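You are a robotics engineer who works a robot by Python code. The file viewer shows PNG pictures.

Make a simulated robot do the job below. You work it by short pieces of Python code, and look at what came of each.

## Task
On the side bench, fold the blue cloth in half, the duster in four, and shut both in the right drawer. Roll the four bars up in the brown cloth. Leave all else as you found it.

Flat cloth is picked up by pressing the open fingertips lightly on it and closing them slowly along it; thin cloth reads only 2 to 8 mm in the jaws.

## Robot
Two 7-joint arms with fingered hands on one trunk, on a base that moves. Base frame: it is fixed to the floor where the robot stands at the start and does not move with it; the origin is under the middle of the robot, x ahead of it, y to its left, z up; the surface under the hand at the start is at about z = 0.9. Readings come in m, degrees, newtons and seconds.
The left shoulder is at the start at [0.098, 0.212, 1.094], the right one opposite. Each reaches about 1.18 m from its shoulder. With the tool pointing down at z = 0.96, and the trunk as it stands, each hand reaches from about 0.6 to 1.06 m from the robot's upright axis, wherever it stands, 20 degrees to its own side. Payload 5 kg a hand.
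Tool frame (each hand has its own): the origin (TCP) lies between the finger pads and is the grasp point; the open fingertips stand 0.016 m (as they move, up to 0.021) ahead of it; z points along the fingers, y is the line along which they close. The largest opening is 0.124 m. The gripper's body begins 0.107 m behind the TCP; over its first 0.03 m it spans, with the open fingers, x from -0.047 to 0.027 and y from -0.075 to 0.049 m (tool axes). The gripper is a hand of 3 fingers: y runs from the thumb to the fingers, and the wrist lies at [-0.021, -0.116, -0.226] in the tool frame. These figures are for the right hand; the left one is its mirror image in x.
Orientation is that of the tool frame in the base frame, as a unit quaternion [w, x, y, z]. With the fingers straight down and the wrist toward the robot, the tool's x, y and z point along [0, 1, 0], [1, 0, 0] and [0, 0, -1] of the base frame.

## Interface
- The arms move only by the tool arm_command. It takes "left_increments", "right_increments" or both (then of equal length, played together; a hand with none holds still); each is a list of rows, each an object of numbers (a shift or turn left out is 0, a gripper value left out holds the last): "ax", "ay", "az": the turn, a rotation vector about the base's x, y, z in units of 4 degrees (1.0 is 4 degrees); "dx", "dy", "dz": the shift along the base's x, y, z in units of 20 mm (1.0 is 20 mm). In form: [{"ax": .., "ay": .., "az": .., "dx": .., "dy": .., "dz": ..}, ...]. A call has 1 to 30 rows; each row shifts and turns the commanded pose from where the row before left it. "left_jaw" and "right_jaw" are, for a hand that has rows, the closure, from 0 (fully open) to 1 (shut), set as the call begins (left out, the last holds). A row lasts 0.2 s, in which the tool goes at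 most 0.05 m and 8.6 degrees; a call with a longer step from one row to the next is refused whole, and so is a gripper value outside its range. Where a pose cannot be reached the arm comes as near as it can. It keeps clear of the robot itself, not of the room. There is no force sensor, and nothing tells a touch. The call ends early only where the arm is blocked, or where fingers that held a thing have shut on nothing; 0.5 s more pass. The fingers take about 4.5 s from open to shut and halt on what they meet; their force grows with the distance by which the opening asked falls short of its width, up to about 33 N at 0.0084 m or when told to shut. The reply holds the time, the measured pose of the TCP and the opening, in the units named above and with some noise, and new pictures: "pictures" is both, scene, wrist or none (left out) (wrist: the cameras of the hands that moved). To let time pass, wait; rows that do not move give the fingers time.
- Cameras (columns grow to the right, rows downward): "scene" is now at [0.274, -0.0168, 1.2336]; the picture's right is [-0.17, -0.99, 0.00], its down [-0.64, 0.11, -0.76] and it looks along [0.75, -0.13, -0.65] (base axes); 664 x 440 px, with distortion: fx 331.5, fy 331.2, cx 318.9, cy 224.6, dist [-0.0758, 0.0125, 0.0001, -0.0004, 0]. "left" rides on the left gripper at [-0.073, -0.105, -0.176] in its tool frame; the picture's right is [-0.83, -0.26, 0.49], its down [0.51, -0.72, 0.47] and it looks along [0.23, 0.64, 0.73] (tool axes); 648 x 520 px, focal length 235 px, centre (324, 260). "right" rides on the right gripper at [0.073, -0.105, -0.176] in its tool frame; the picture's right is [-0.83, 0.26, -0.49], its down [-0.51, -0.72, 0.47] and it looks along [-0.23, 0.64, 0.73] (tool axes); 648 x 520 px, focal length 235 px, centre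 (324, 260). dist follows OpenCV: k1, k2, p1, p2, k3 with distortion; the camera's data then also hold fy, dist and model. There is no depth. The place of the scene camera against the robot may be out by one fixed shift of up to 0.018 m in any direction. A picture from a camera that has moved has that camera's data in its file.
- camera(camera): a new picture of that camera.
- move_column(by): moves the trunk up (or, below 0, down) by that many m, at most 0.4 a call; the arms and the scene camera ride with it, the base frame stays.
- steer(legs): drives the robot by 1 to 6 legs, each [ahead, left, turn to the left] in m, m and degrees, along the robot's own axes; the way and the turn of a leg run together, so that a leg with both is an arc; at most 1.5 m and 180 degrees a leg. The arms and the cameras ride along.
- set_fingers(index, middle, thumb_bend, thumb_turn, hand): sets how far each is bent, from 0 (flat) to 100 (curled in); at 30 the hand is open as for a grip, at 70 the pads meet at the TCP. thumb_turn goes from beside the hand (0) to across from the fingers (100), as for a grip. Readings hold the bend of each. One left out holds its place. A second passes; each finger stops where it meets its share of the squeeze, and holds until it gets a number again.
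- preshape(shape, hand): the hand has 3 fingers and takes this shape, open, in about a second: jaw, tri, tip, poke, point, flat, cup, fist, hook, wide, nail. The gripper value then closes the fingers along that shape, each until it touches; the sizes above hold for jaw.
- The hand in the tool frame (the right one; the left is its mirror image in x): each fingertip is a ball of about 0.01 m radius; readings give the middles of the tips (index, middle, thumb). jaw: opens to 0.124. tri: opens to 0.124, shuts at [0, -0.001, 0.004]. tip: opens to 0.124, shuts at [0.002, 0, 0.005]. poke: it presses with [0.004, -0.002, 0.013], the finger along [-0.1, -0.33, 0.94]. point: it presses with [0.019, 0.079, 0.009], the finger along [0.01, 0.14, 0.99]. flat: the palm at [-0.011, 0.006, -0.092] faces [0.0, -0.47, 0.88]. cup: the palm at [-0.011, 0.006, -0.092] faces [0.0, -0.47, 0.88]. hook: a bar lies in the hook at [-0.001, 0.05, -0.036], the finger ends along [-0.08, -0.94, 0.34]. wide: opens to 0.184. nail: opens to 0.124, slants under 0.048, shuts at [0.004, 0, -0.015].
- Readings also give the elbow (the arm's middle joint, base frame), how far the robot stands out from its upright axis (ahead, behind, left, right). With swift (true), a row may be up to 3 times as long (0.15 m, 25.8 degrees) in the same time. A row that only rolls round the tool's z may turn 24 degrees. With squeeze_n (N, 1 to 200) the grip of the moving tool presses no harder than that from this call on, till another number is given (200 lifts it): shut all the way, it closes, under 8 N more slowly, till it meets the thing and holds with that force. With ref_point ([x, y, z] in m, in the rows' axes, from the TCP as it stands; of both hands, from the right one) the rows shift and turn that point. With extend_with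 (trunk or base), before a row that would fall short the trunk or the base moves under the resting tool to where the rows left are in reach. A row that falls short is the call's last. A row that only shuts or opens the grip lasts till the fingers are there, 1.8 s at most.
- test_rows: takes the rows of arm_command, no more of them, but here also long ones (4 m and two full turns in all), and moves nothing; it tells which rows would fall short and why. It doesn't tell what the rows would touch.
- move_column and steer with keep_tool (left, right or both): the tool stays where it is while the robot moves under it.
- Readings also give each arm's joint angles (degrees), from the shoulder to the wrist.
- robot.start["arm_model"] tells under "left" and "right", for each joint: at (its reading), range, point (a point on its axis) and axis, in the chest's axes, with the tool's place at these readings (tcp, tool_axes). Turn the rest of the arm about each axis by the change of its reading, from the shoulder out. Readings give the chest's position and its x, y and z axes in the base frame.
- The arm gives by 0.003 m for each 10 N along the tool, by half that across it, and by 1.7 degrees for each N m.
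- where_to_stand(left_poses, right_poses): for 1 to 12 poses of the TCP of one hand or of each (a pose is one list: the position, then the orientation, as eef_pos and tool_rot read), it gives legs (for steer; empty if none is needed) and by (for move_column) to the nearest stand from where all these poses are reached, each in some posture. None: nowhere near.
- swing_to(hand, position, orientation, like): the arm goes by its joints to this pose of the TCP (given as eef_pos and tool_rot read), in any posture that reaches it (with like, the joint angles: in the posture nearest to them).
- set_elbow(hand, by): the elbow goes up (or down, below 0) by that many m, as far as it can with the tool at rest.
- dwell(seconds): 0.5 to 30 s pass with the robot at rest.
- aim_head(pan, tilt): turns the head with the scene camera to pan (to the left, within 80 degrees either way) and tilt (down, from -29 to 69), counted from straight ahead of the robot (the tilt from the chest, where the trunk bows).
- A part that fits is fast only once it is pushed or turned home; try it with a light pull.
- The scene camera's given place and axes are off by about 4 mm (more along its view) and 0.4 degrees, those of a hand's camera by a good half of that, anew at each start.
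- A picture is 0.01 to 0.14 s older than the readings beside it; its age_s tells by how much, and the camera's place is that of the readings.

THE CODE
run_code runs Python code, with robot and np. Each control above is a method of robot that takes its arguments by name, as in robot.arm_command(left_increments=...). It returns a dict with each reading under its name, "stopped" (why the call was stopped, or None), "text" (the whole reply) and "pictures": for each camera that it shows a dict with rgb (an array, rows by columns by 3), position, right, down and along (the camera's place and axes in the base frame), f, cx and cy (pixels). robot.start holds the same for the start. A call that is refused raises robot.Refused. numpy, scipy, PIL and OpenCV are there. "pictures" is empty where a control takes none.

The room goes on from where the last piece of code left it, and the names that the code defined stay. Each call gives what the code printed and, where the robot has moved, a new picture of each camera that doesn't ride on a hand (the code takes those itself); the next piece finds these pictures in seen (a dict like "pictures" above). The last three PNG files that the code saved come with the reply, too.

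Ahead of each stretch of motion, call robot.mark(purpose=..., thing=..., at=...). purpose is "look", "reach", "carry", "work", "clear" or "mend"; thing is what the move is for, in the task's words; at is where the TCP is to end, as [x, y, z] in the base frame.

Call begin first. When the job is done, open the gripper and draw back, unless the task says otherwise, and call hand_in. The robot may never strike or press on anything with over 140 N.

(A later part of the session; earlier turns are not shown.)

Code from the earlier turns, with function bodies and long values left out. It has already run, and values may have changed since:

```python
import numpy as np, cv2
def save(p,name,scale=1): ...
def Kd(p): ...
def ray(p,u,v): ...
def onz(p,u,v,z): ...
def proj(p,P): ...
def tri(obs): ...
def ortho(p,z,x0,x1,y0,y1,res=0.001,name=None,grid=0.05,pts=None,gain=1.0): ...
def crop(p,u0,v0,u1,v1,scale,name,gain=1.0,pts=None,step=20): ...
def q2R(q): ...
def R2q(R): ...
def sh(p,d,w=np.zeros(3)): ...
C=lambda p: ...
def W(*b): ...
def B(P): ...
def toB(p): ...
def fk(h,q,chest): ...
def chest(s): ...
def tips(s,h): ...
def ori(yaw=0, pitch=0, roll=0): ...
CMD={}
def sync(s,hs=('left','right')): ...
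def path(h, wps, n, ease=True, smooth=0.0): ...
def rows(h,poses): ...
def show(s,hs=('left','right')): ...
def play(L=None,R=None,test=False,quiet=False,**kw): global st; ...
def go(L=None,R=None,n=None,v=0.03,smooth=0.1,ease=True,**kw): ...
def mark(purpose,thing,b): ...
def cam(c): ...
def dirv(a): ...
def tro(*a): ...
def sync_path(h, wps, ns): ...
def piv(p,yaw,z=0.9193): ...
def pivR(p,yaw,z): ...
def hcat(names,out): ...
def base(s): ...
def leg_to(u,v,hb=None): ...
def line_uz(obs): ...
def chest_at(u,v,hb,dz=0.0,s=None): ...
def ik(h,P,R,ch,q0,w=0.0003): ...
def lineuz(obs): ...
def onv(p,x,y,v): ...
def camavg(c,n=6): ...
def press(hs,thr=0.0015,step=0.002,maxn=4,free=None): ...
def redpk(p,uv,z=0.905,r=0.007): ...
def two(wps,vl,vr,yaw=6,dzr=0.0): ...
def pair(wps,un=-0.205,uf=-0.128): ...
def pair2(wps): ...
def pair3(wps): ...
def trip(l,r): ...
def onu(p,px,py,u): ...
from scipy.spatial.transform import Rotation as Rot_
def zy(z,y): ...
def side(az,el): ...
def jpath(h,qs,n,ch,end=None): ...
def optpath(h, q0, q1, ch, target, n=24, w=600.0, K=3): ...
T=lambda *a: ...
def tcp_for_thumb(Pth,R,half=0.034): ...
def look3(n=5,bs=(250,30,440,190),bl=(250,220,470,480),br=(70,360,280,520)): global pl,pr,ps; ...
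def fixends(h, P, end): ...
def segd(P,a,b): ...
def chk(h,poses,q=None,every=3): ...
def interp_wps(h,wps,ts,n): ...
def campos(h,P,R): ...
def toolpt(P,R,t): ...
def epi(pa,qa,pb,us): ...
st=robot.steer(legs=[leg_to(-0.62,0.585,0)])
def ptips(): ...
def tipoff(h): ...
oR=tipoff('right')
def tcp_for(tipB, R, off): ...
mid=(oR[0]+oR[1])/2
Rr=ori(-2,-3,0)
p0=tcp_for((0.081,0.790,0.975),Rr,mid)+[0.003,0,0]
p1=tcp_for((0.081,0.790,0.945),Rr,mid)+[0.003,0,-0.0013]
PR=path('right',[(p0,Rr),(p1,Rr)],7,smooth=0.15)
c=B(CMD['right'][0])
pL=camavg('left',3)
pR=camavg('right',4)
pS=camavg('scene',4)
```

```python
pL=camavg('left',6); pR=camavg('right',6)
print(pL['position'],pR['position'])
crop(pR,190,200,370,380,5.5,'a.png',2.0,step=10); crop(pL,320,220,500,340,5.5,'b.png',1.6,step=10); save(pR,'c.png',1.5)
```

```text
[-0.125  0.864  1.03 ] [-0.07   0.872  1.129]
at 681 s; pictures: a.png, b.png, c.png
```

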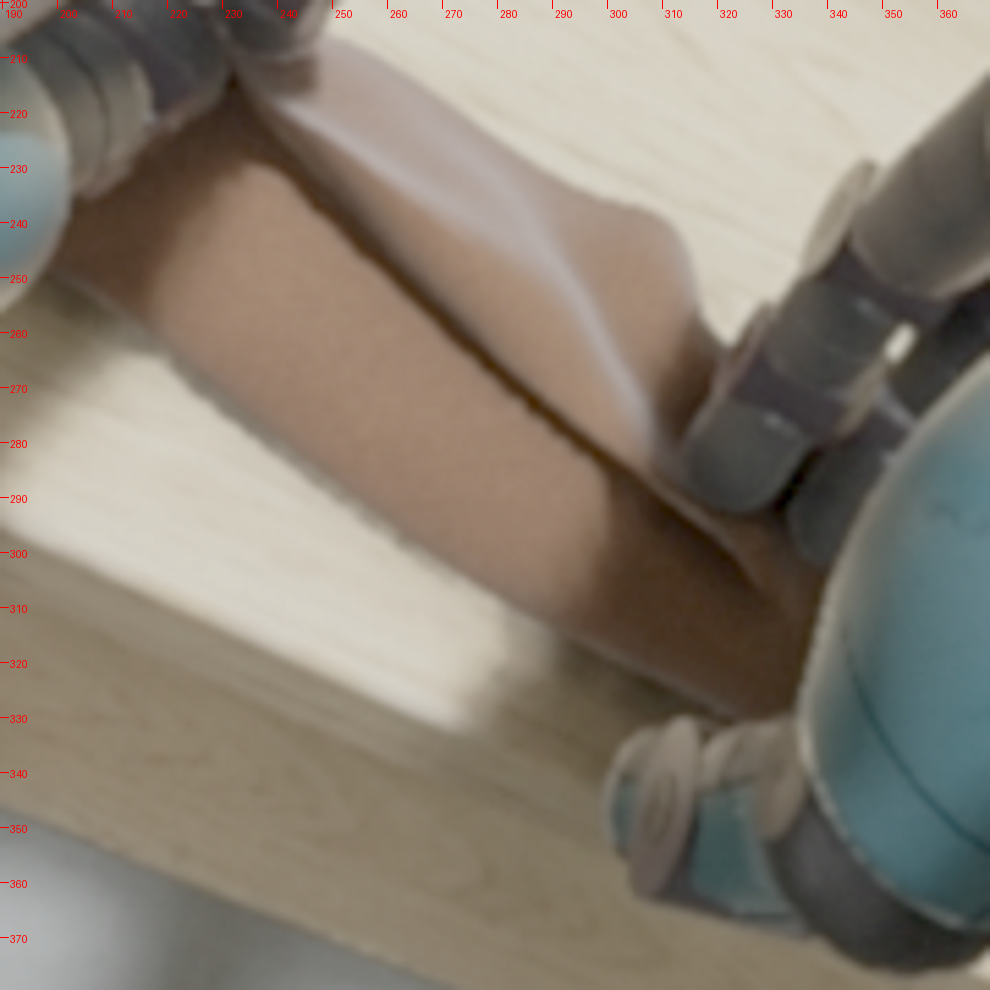

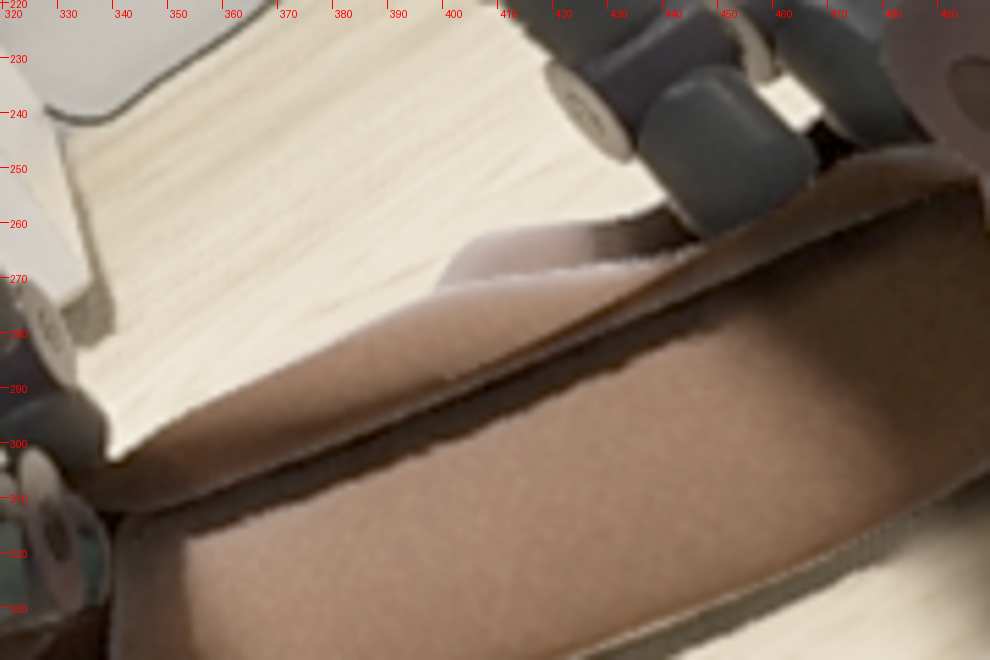

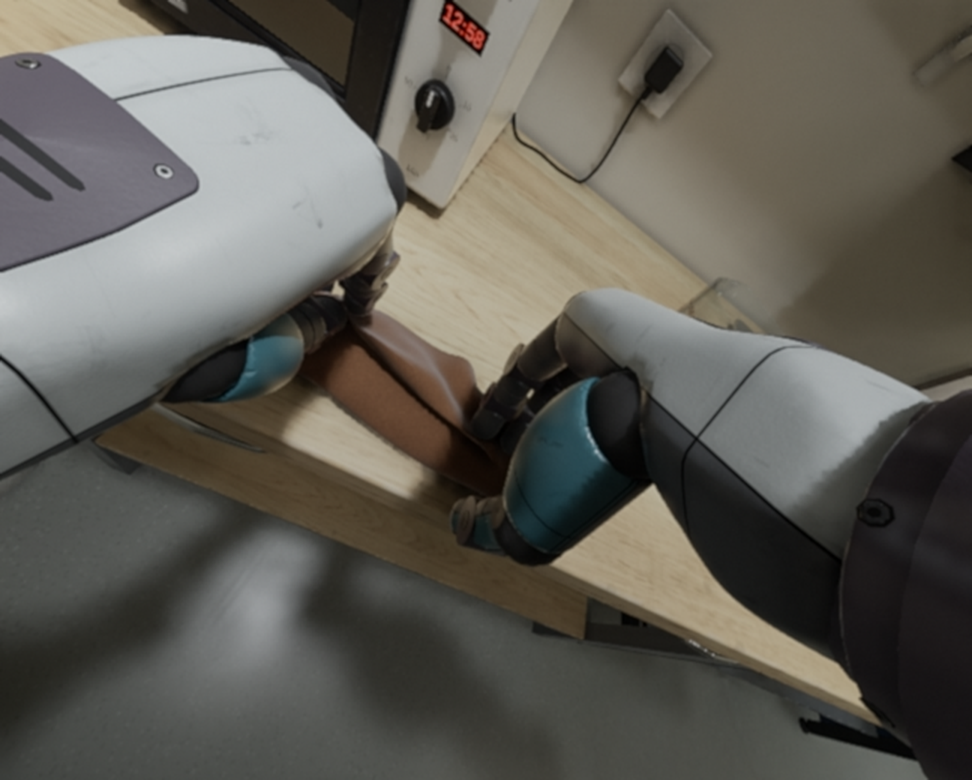

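```python
print('hem peak',T((pR,310,240),(pL,407,262)))
print('hem r',T((pR,317,260),(pL,430,259)))
print('fold',T((pR,286,272),(pL,405,290)))
# near bulge silhouettes intersect: for a few v, lines in the u-z plane
def uz(p,px,py):
    a=onz(p,px,py,0.93); b=onz(p,px,py,0.90); return a,b
print(uz(pR,260,294),uz(pL,440,335))
print(uz(pR,262,214),uz(pR,290,234))
```

```text
hem peak (array([0.098, 0.825, 0.933]), [0.0051, 0.0051])
hem r (array([0.079, 0.81 , 0.932]), [0.0048, 0.0048])
fold (array([0.045, 0.842, 0.937]), [0.0007, 0.0007])
(array([0.017, 0.853, 0.93 ]), array([0.03, 0.85, 0.9 ])) (array([-0.007,  0.846,  0.93 ]), array([0.029, 0.84 , 0.9  ]))
(array([0.099, 0.888, 0.93 ]), array([0.124, 0.891, 0.9  ])) (array([0.094, 0.853, 0.93 ]), array([0.119, 0.85 , 0.9  ]))
at 681 s; pictures: none, as the robot has not moved
```

```python
offm=lambda w: np.array([-0.0035,0.010+w/2,0.005])
Rs=ori(8,-27,3)
c=B(CMD['right'][0])
pA=tcp_for((0.128,0.826,0.962),Rs,offm(0.056))+[0.003,0,0]
wr=[(c+[0.002,0,0.022],ori(0,-6,0)),((c+pA)/2+[0,0,0.022],ori(5,-18,2)),(pA,Rs)]
PR=path('right',wr,9,smooth=0.12)
chk('right',PR,every=3)
chk('right',[(W(*(tcp_for((0.10,0.826,0.914),Rs,offm(0.056)))),Rs),(W(*(tcp_for((0.06,0.826,0.95),ori(8,-20,3),offm(0.056)))),ori(8,-20,3))],q=np.array([70,3,-55,85,40,-100,45.]),every=1)
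print([np.round(campos('right',B(p),R),3) for p,R in PR[2::3]])
mark('reach','brown cloth',pA)
play(R=PR,right_jaw=0.55)
ptips()
pL=camavg('left',3); pR=camavg('right',4); pS=camavg('scene',4)
print(pR['position'])
ortho(pR,0.93,-0.02,0.20,0.66,1.0,0.00035,'a.png',grid=0.02,gain=1.8)
crop(pL,270,130,648,400,2.7,'b.png',1.3); crop(pS,130,170,300,290,6,'c.png',1.2)
```

```text
r [0.037 0.801 0.972] [  68.    2.  -62.   93.   24. -102.   64.] 0.0 elb [-0.19   0.387  1.063] wr [-0.04   0.776  1.213] bottle 0.283
r [0.069 0.813 0.985] [  72.   -2.  -57.   81.   34. -101.   55.] 0.0 elb [-0.173  0.419  1.092] wr [0.038 0.78  1.236] bottle 0.272
r [0.099 0.825 0.984] [  75.   -6.  -54.   67.   39. -100.   48.] 0.0 elb [-0.161  0.454  1.123] wr [0.102 0.792 1.236] bottle 0.272
r [0.068 0.825 0.936] [ 71.  -5. -56.  71.  37. -98.  50.] 0.0 elb [-0.179  0.441  1.087] wr [0.071 0.792 1.188] bottle 0.283
r [0.026 0.824 0.968] [  68.   -2.  -58.   86.   33. -102.   56.] 0.0 elb [-0.188  0.414  1.068] wr [-0.001  0.787  1.218] bottle 0.287
[array([-0.039,  0.87 ,  1.163]), array([0.024, 0.876, 1.189]), array([0.079, 0.886, 1.192])]
right B [0.096 0.825 0.985] err [-3.669 -0.092  1.136] deg 0.3 w 0.0552 q [80.6, -2.9, -63.7, 67.7, 49.5, -95.0, 53.1] elb [-0.142  0.427  1.155]
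left [array([0.081, 0.9  , 0.949]), array([0.08 , 0.925, 0.948]), array([0.066, 0.911, 0.94 ])]
right [array([0.126, 0.838, 0.965]), array([0.129, 0.813, 0.963]), array([0.06 , 0.82 , 0.998])]
[0.076 0.885 1.193]
at 684 s; pictures: scene, a.png, b.png, c.png
```

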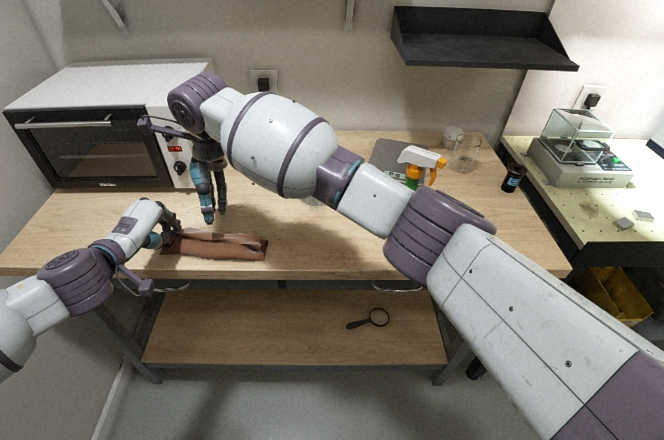

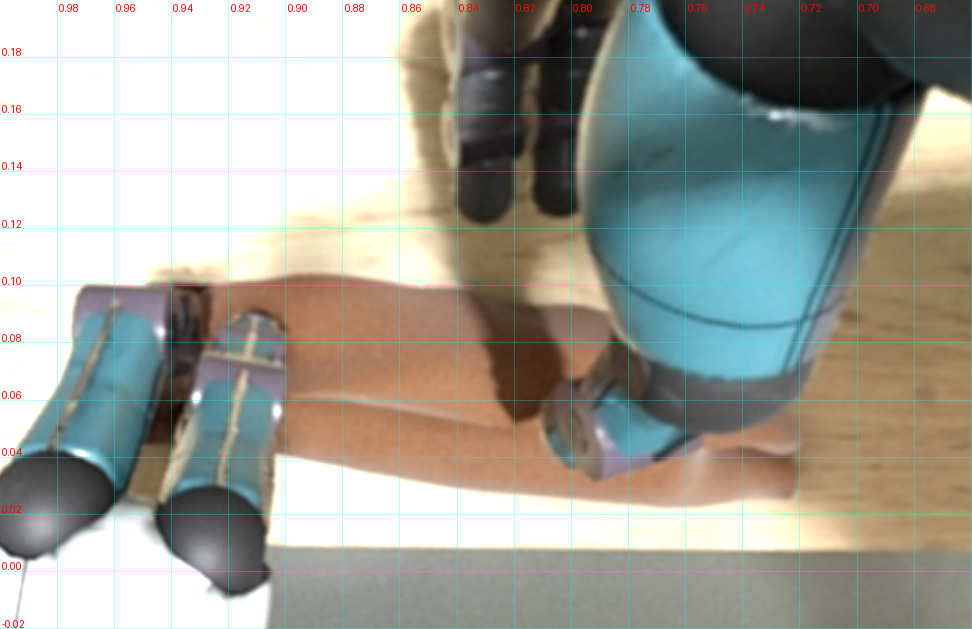

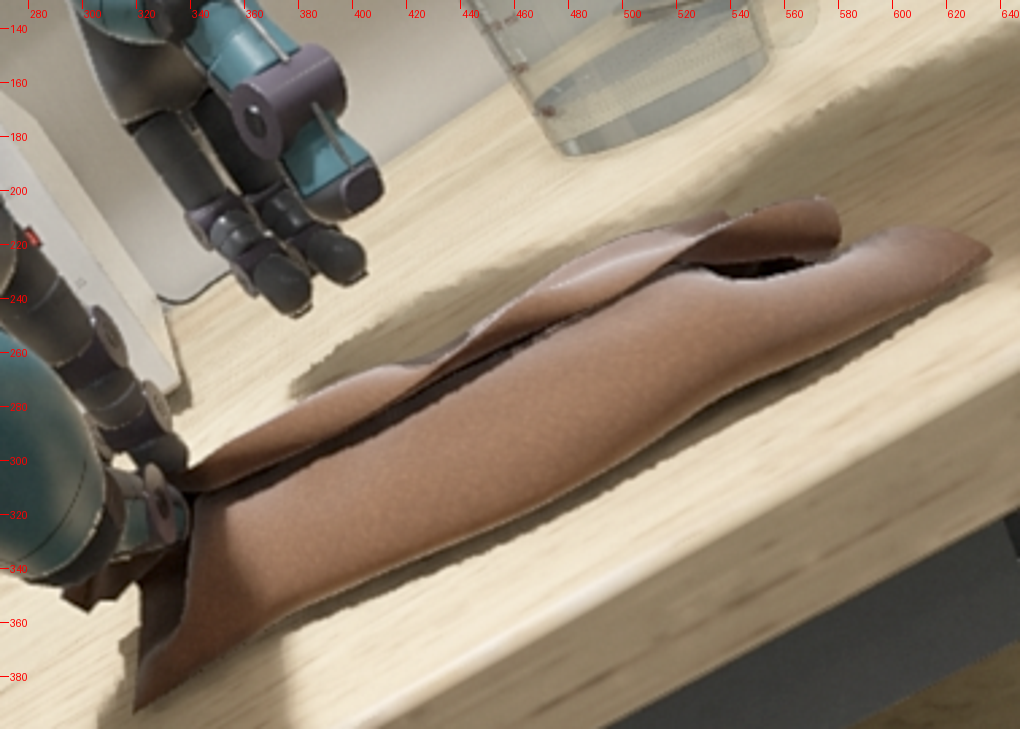

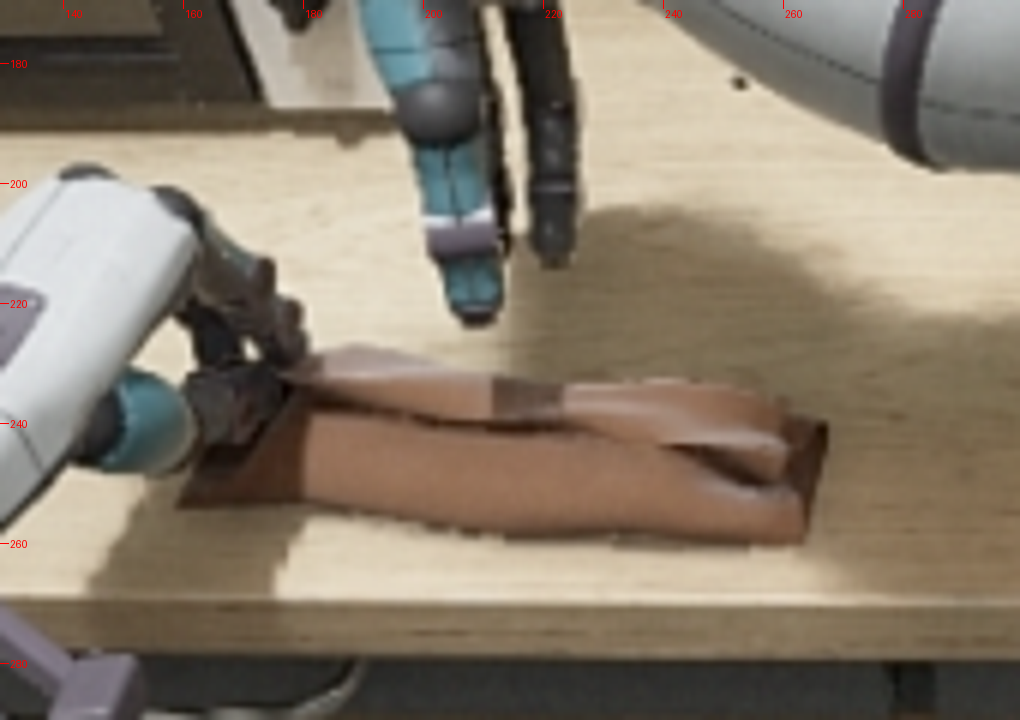

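```python
Rs=ori(2,-28,1)
f=lambda u,z,v=0.827,R=Rs: (tcp_for((u,v,z),R,offm(0.068))+[0.003,0,-0.0013],R)
wr=[f(0.124,0.930),f(0.117,0.9115),f(0.099,0.9112),f(0.098,0.926),f(0.097,0.944)]
PR=interp_wps('right',wr,[0,3,6,10,13,16],16)
play(R=PR,test=True)
mark('work','brown cloth',wr[-1][0])
play(R=PR[:10],right_jaw=0.45)
ptips()
pL=camavg('left',3); pR=camavg('right',4); pS=camavg('scene',4)
ortho(pR,0.92,-0.02,0.20,0.66,1.0,0.00035,'a.png',grid=0.02,gain=1.8)
crop(pL,270,130,648,400,2.7,'b.png',1.3); crop(pS,130,170,300,290,6,'c.png',1.2)
```

```text
every row is in reach
right fingertips at the last pose, as now bent (base frame): [[0.674, 0.374, 0.947], [0.67, 0.349, 0.947], [0.607, 0.374, 0.984]]
right B [0.062 0.829 0.936] err [-3.048 -0.601  0.975] deg 0.3 w 0.0657 q [80.9, -0.9, -72.8, 70.9, 53.2, -92.2, 63.8] elb [-0.142  0.413  1.151]
left [array([0.081, 0.9  , 0.949]), array([0.08 , 0.925, 0.948]), array([0.066, 0.911, 0.94 ])]
right [array([0.098, 0.838, 0.911]), array([0.099, 0.813, 0.911]), array([0.021, 0.828, 0.953])]
at 686 s; pictures: scene, a.png, b.png, c.png
```

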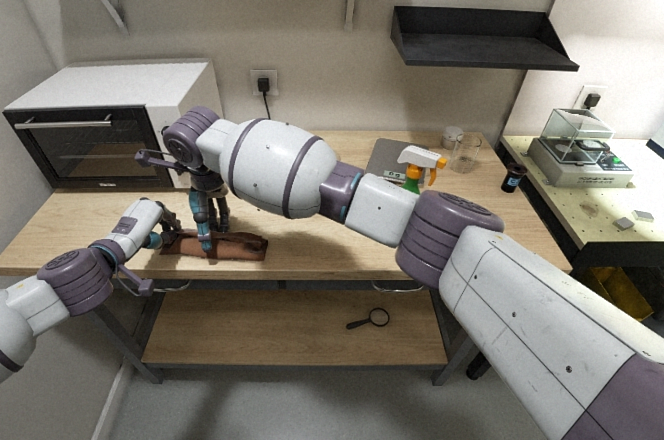

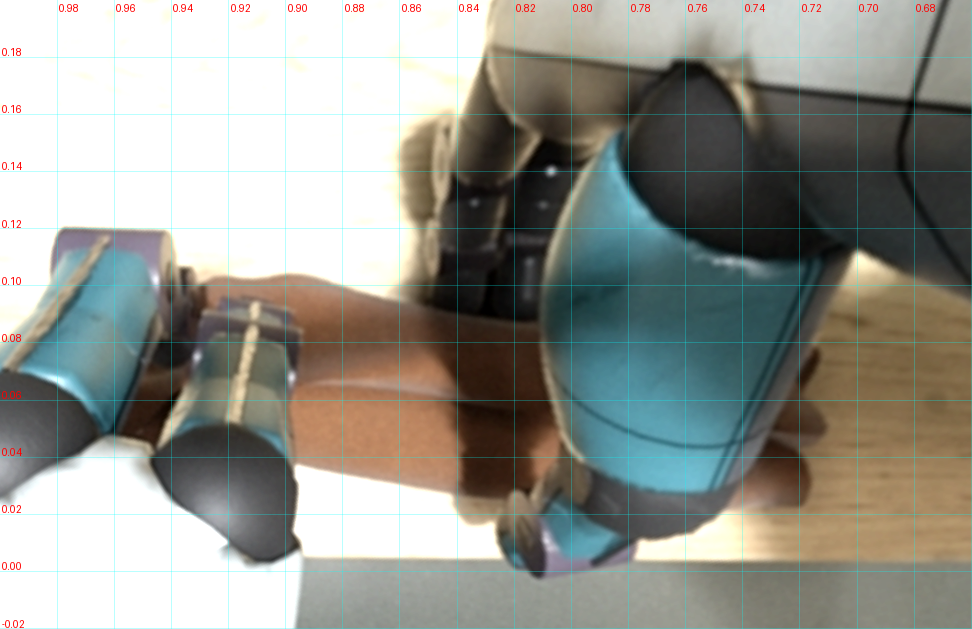

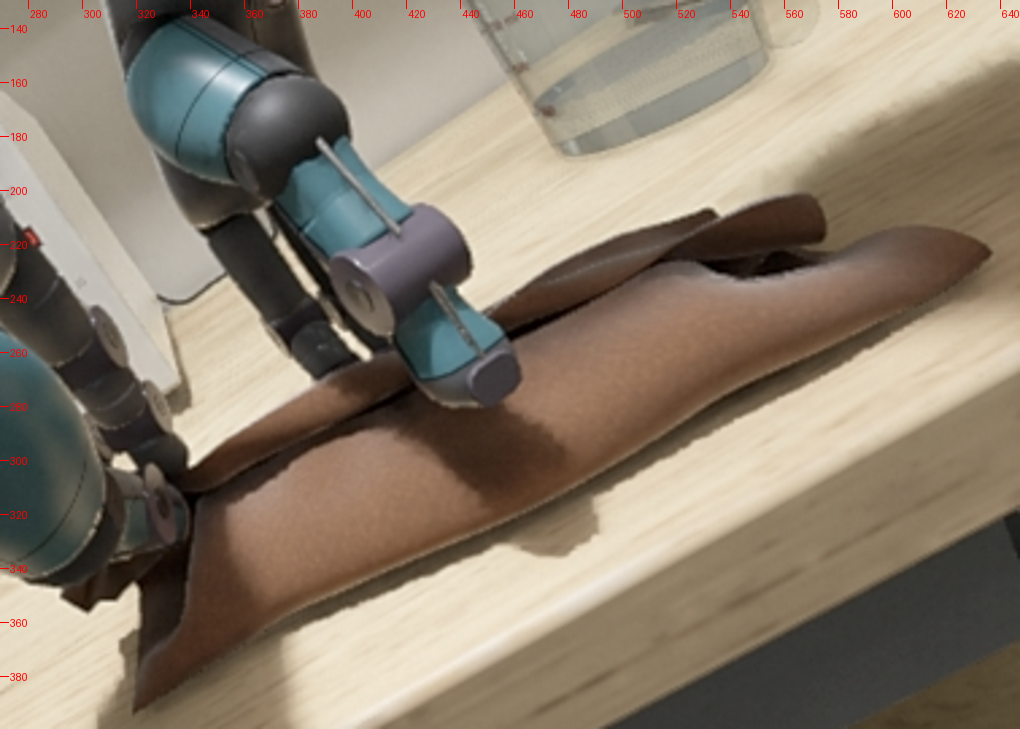

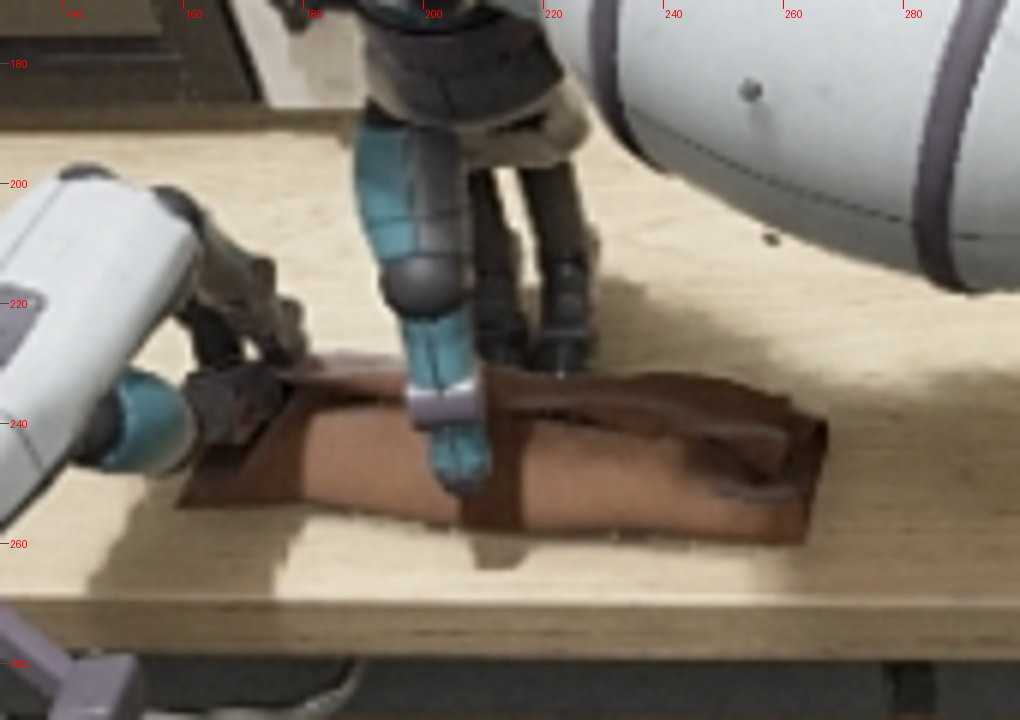

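```python
wr=[f(0.0965,0.914),f(0.0955,0.928),f(0.093,0.939),f(0.086,0.946)]
PR=interp_wps('right',wr,[0,1,5,8,10],10)
play(R=PR)
ptips()
pL=camavg('left',3); pR=camavg('right',4); pS=camavg('scene',4)
ortho(pR,0.935,-0.02,0.20,0.66,1.0,0.00035,'a.png',grid=0.02,gain=1.8)
crop(pL,270,130,648,400,2.7,'b.png',1.3); crop(pS,130,170,300,290,6,'c.png',1.2)
```

```text
right B [0.049 0.828 0.971] err [-3.133 -1.187  1.475] deg 0.3 w 0.0675 q [82.0, -0.2, -71.3, 74.9, 54.0, -95.8, 65.7] elb [-0.138  0.407  1.161]
left [array([0.081, 0.9  , 0.949]), array([0.08 , 0.925, 0.948]), array([0.066, 0.911, 0.94 ])]
right [array([0.085, 0.839, 0.947]), array([0.086, 0.813, 0.946]), array([0.009, 0.826, 0.99 ])]
at 689 s; pictures: scene, a.png, b.png, c.png
```

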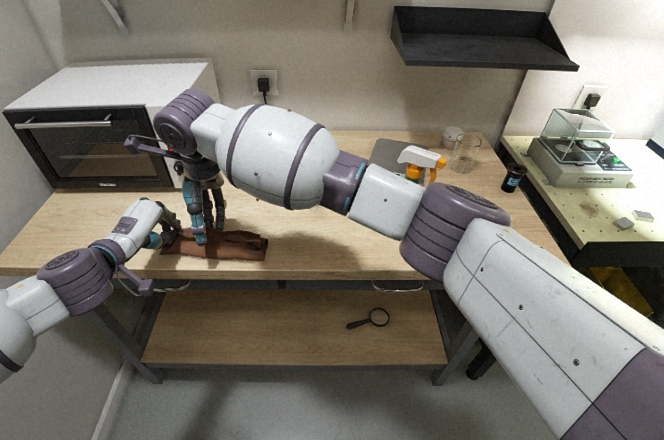

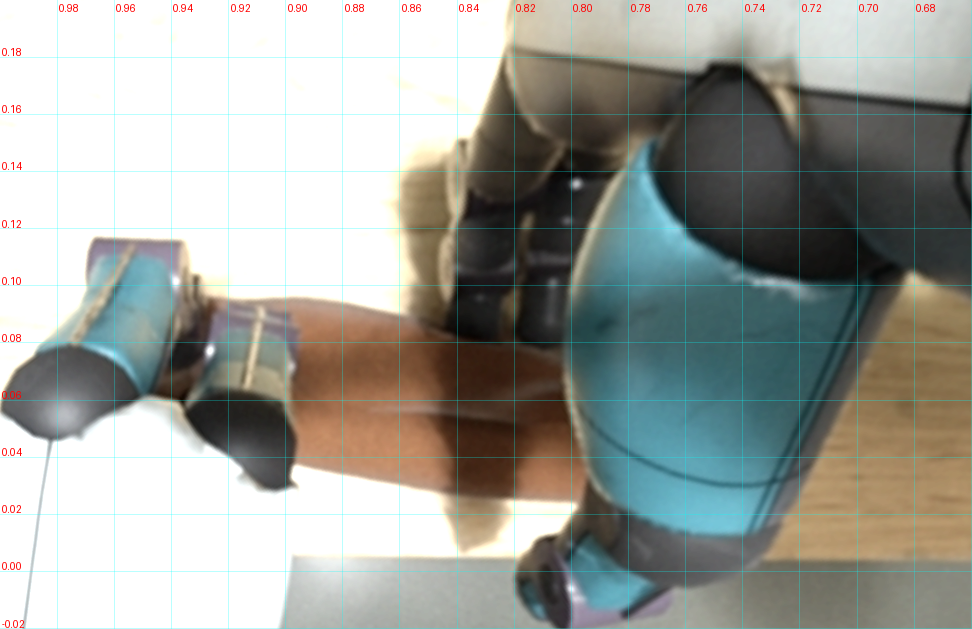

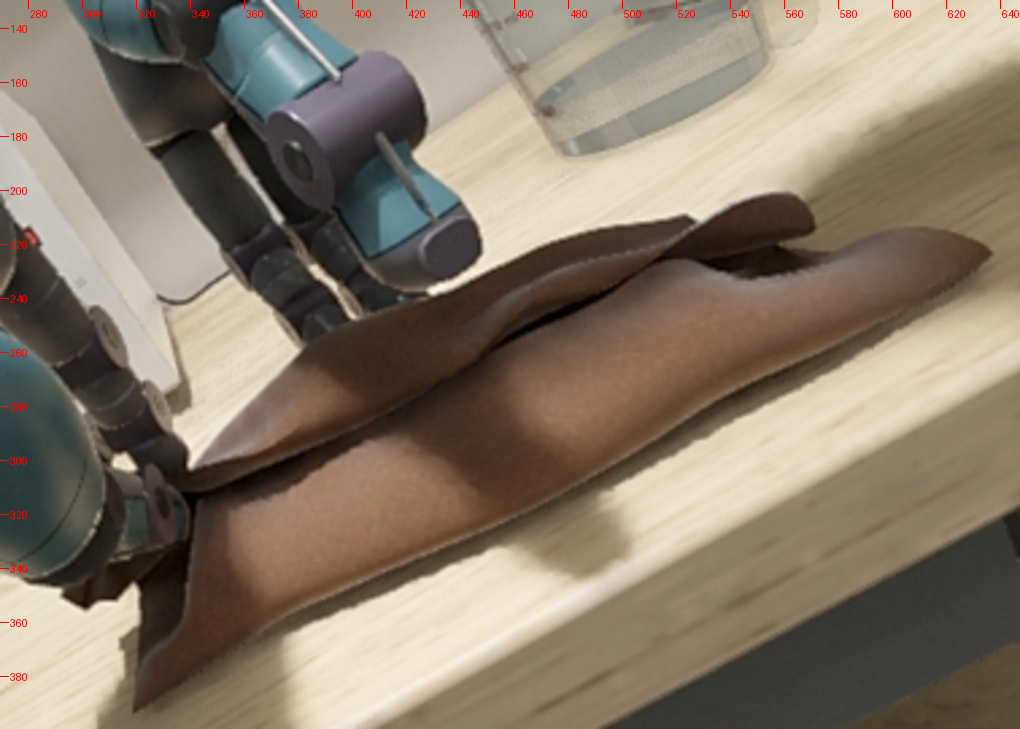

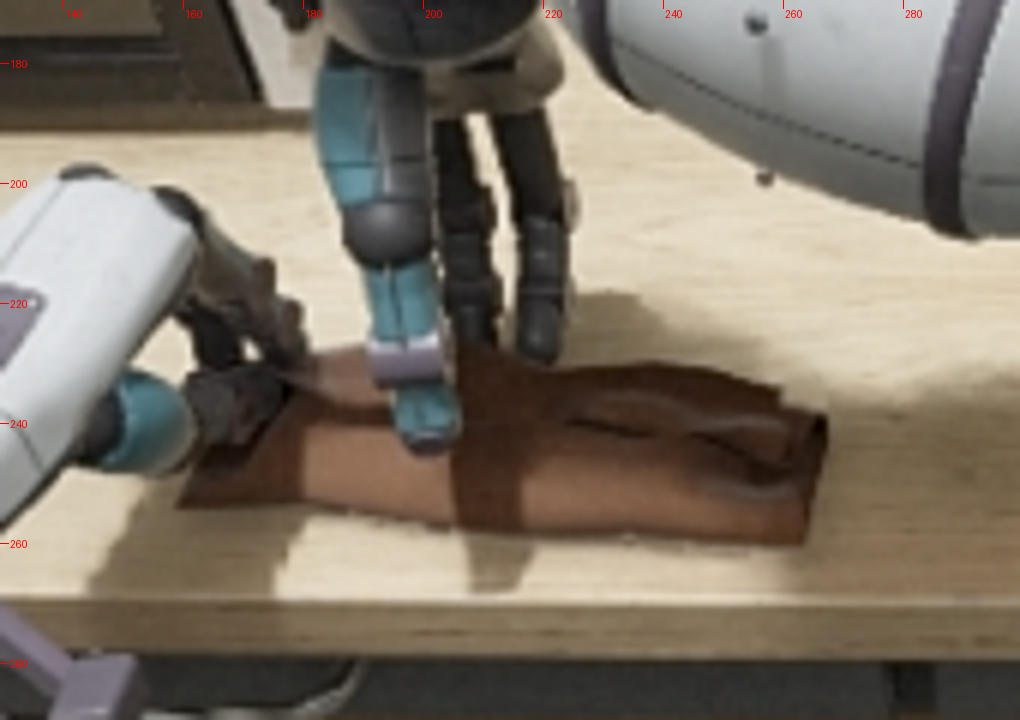

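```python
pR=camavg('right',10); pL=camavg('left',8)
print(proj(pR,B(tips(st,'right')[0])),proj(pL,B(tips(st,'right')[0])))
crop(pR,230,200,370,340,7,'a.png',3.0,step=10); crop(pL,325,190,485,320,6,'b.png',2.2,step=10); crop(pL,450,170,640,290,5.5,'c.png',2.0,step=10)
```

```text
[326.385 270.946] [387.935 264.445]
at 689 s; pictures: a.png, b.png, c.png
```

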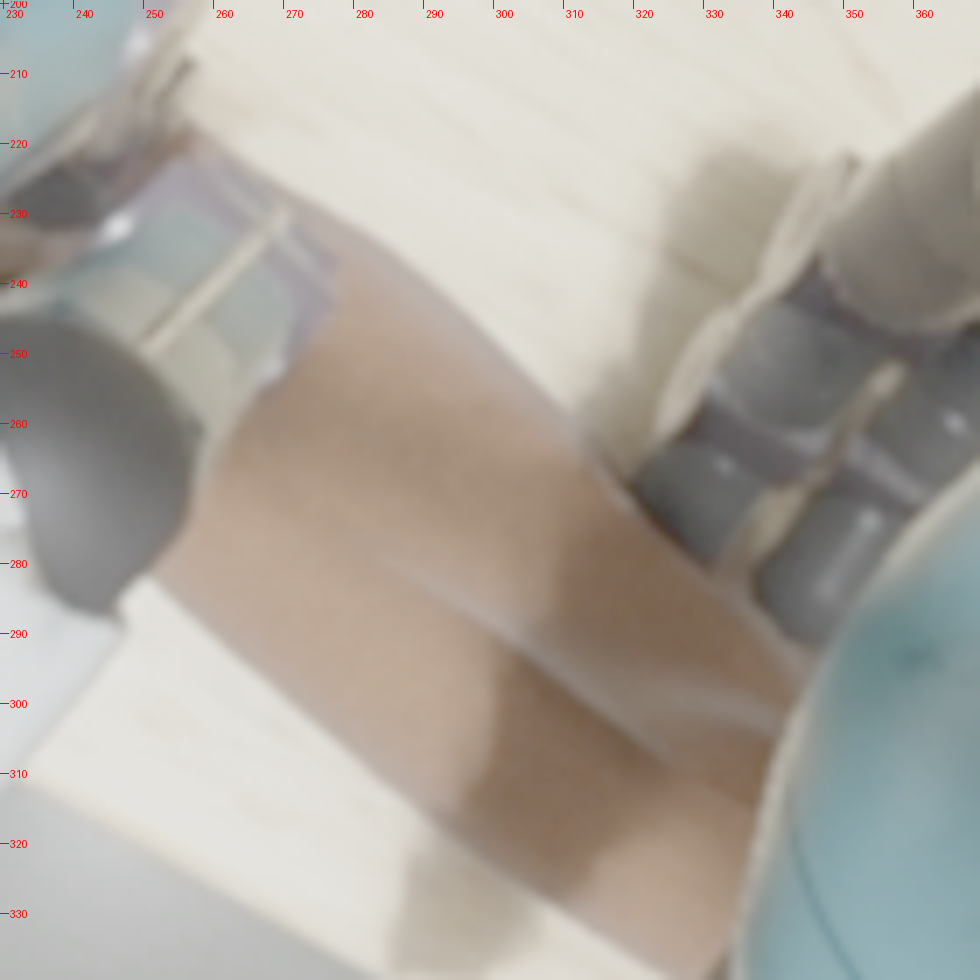

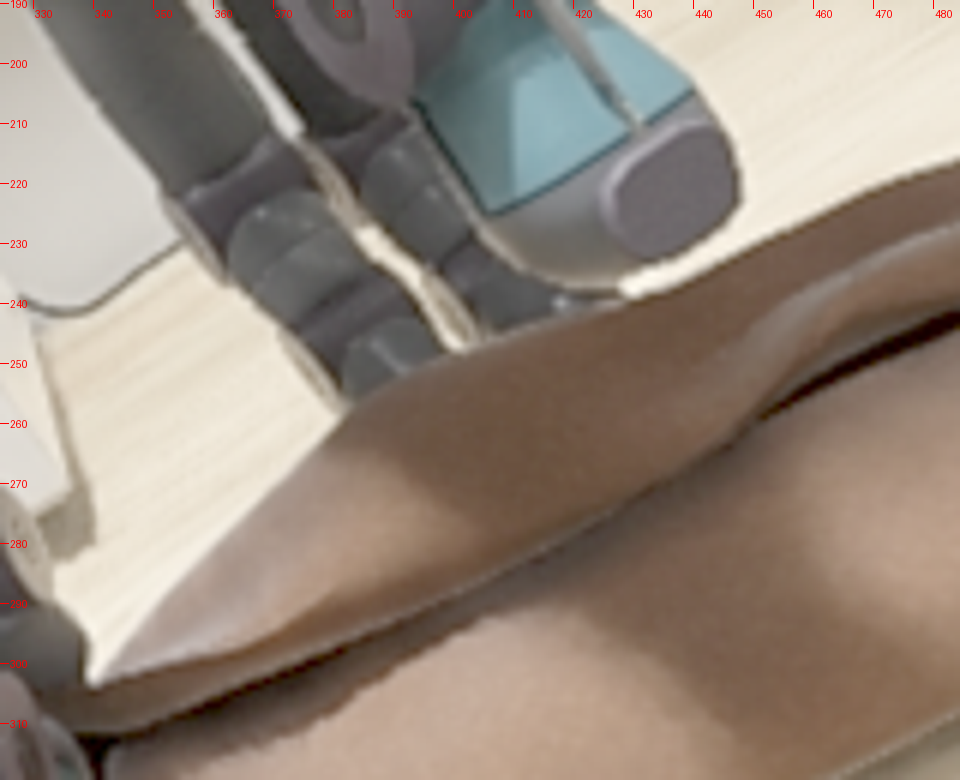

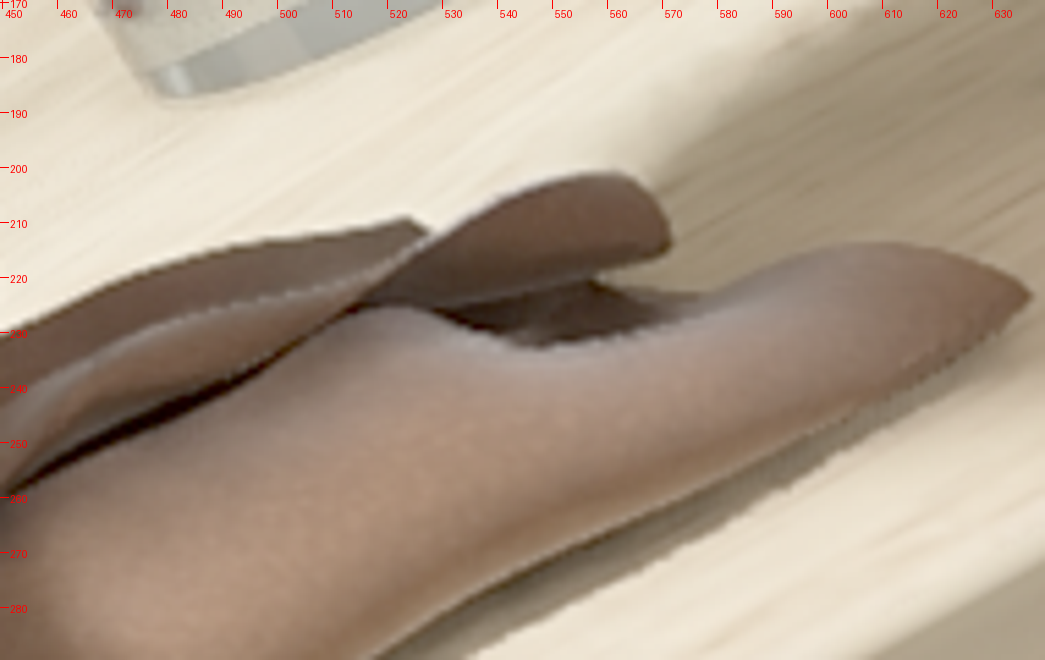

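```python
def fing(u,v,z,R,w): return (tcp_for((u,v,z),R,offm(w))+[0.003,0,-0.0013],R)
N=6; PR=[]
for k in range(1,N+1):
    s=k/N; w=max(0.04,0.068-0.0276*0.2*k)
    p,R=fing(0.086-0.016*s,0.827-0.004*s,0.946+0.003*s,ori(2,-28+6*s,1),w); PR.append((W(*p),R))
play(R=PR,right_jaw=0.68)
ptips()
pL=camavg('left',3); pR=camavg('right',4); pS=camavg('scene',4)
ortho(pR,0.95,-0.02,0.20,0.66,1.0,0.00035,'a.png',grid=0.02,gain=1.8)
crop(pL,270,130,648,400,2.7,'b.png',1.5); crop(pS,130,170,300,290,6,'c.png',1.2)
```

```text
right B [0.044 0.825 0.965] err [-2.885 -0.969  1.57 ] deg 0.2 w 0.0388 q [81.5, 1.9, -73.8, 80.8, 49.7, -94.0, 69.5] elb [-0.139  0.389  1.156]
left [array([0.081, 0.9  , 0.949]), array([0.08 , 0.926, 0.948]), array([0.067, 0.911, 0.94 ])]
right [array([0.07 , 0.835, 0.95 ]), array([0.071, 0.81 , 0.949]), array([0.014, 0.824, 0.973])]
at 690 s; pictures: scene, a.png, b.png, c.png
```

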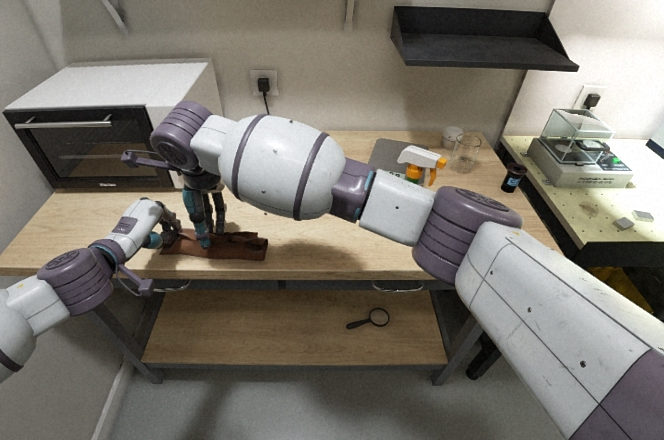

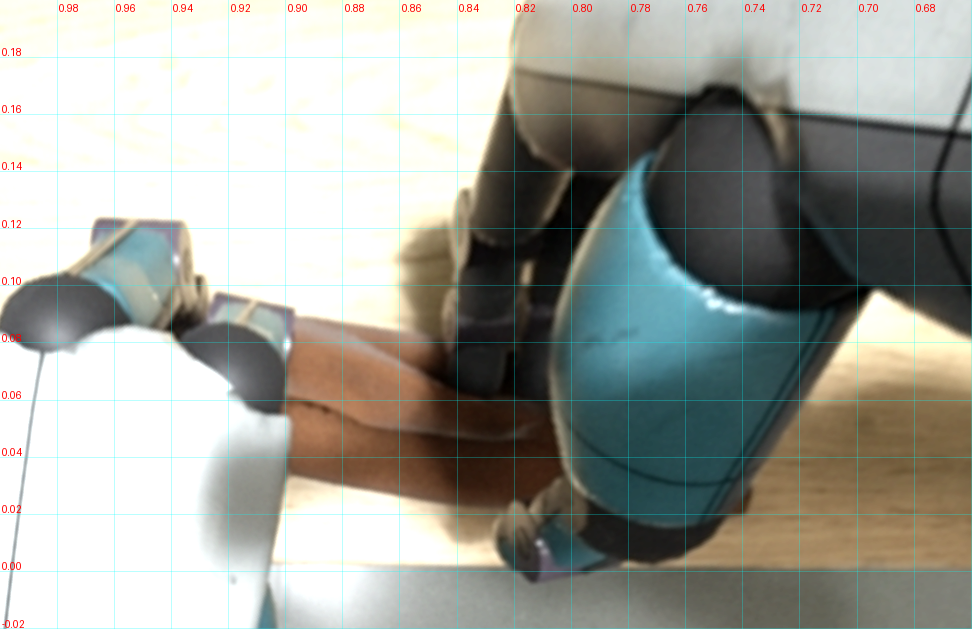

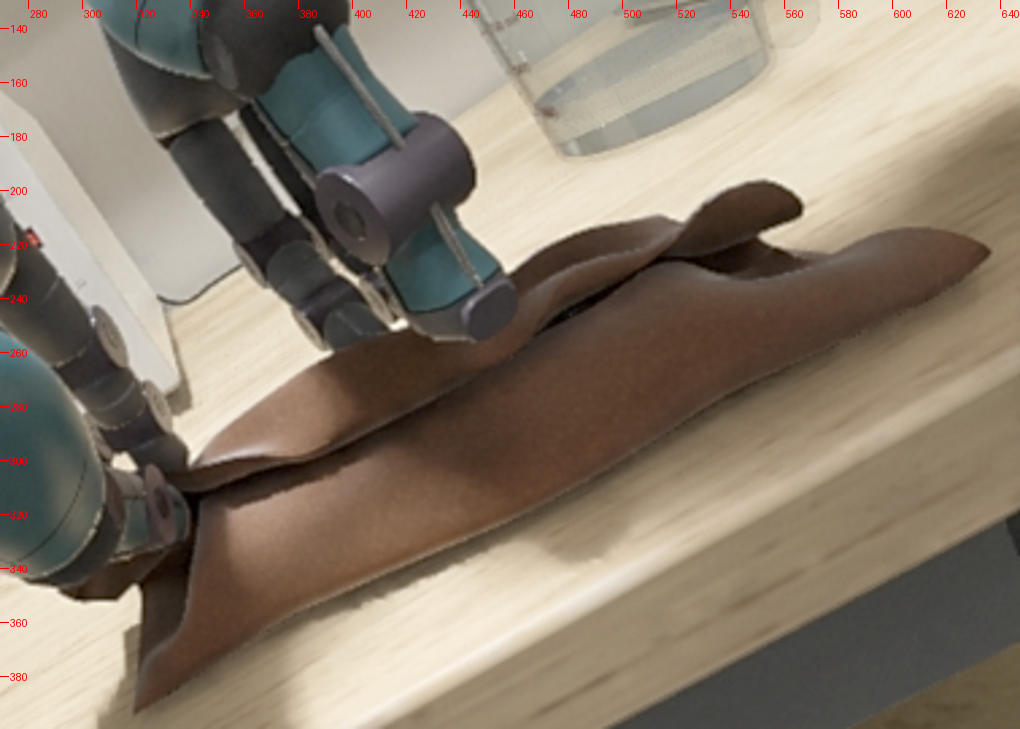

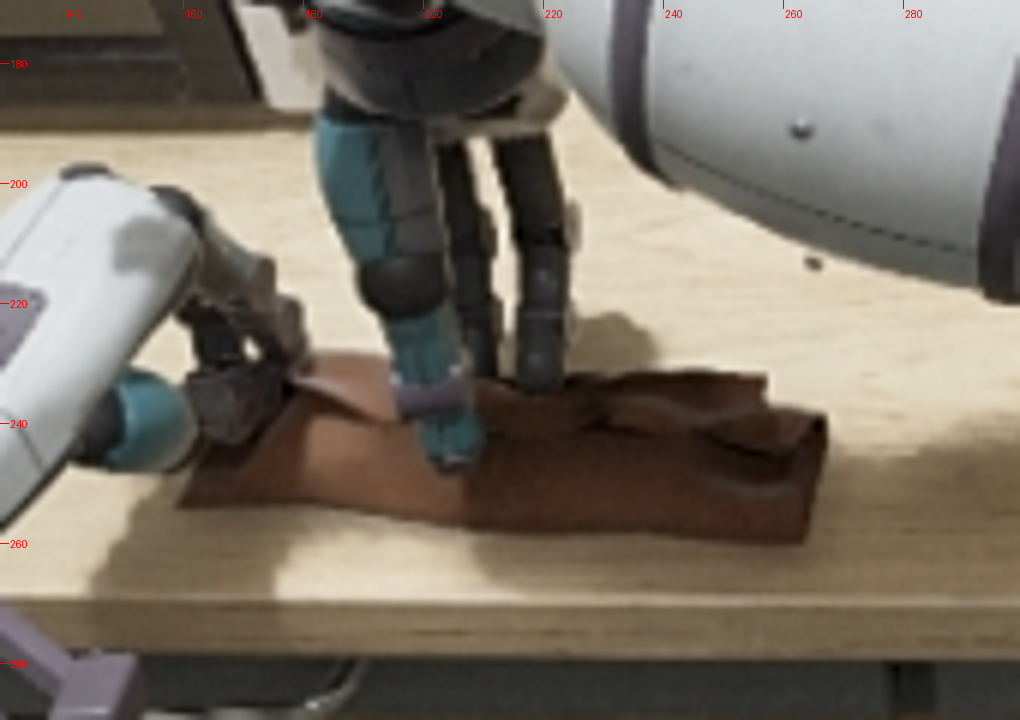

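```python
c=B(CMD['left'][0])
wl=[(c+[-0.004,0.001,0.008],ori(-8,36,0)),(c+[-0.016,0.004,0.014],ori(-8,35,0)),((0.030,0.965,0.995),ori(-8,30,0))]
PL=interp_wps('left',wl,[0,4,7,12],12)
chk('left',PL,every=6)
mark('clear','brown cloth',wl[-1][0])
play(L=PL,left_jaw=0.68)
ptips()
pL=camavg('left',4); pR=camavg('right',4); pS=camavg('scene',4)
ortho(pR,0.94,-0.02,0.20,0.66,1.0,0.00035,'a.png',grid=0.02,gain=1.8)
crop(pL,290,150,648,420,2.8,'b.png',1.5); crop(pS,130,170,300,290,6,'c.png',1.2)
```

```text
l [0.06  0.914 0.961] [ 26.  67. -34. 120.  -8. -34.  75.] 0.0 elb [-0.51   1.229  1.145] wr [-0.16   0.966  1.078] bottle 0.547
l [0.03  0.965 0.995] [ 25.  80. -33. 123.   2. -32.  77.] 0.0 elb [-0.529  1.263  1.242] wr [-0.178  1.016  1.132] bottle 0.591
left B [0.03  0.964 0.996] err [-0.301 -0.507  1.1  ] deg 0.3 w 0.0419 q [25.6, 79.7, -32.9, 123.3, 1.9, -32.1, 77.0] elb [-0.529  1.264  1.242]
left [array([0.057, 0.953, 1.006]), array([0.059, 0.977, 1.008]), array([0.004, 0.968, 0.978])]
right [array([0.069, 0.835, 0.949]), array([0.07 , 0.809, 0.949]), array([0.013, 0.824, 0.973])]
at 693 s; pictures: scene, a.png, b.png, c.png
```

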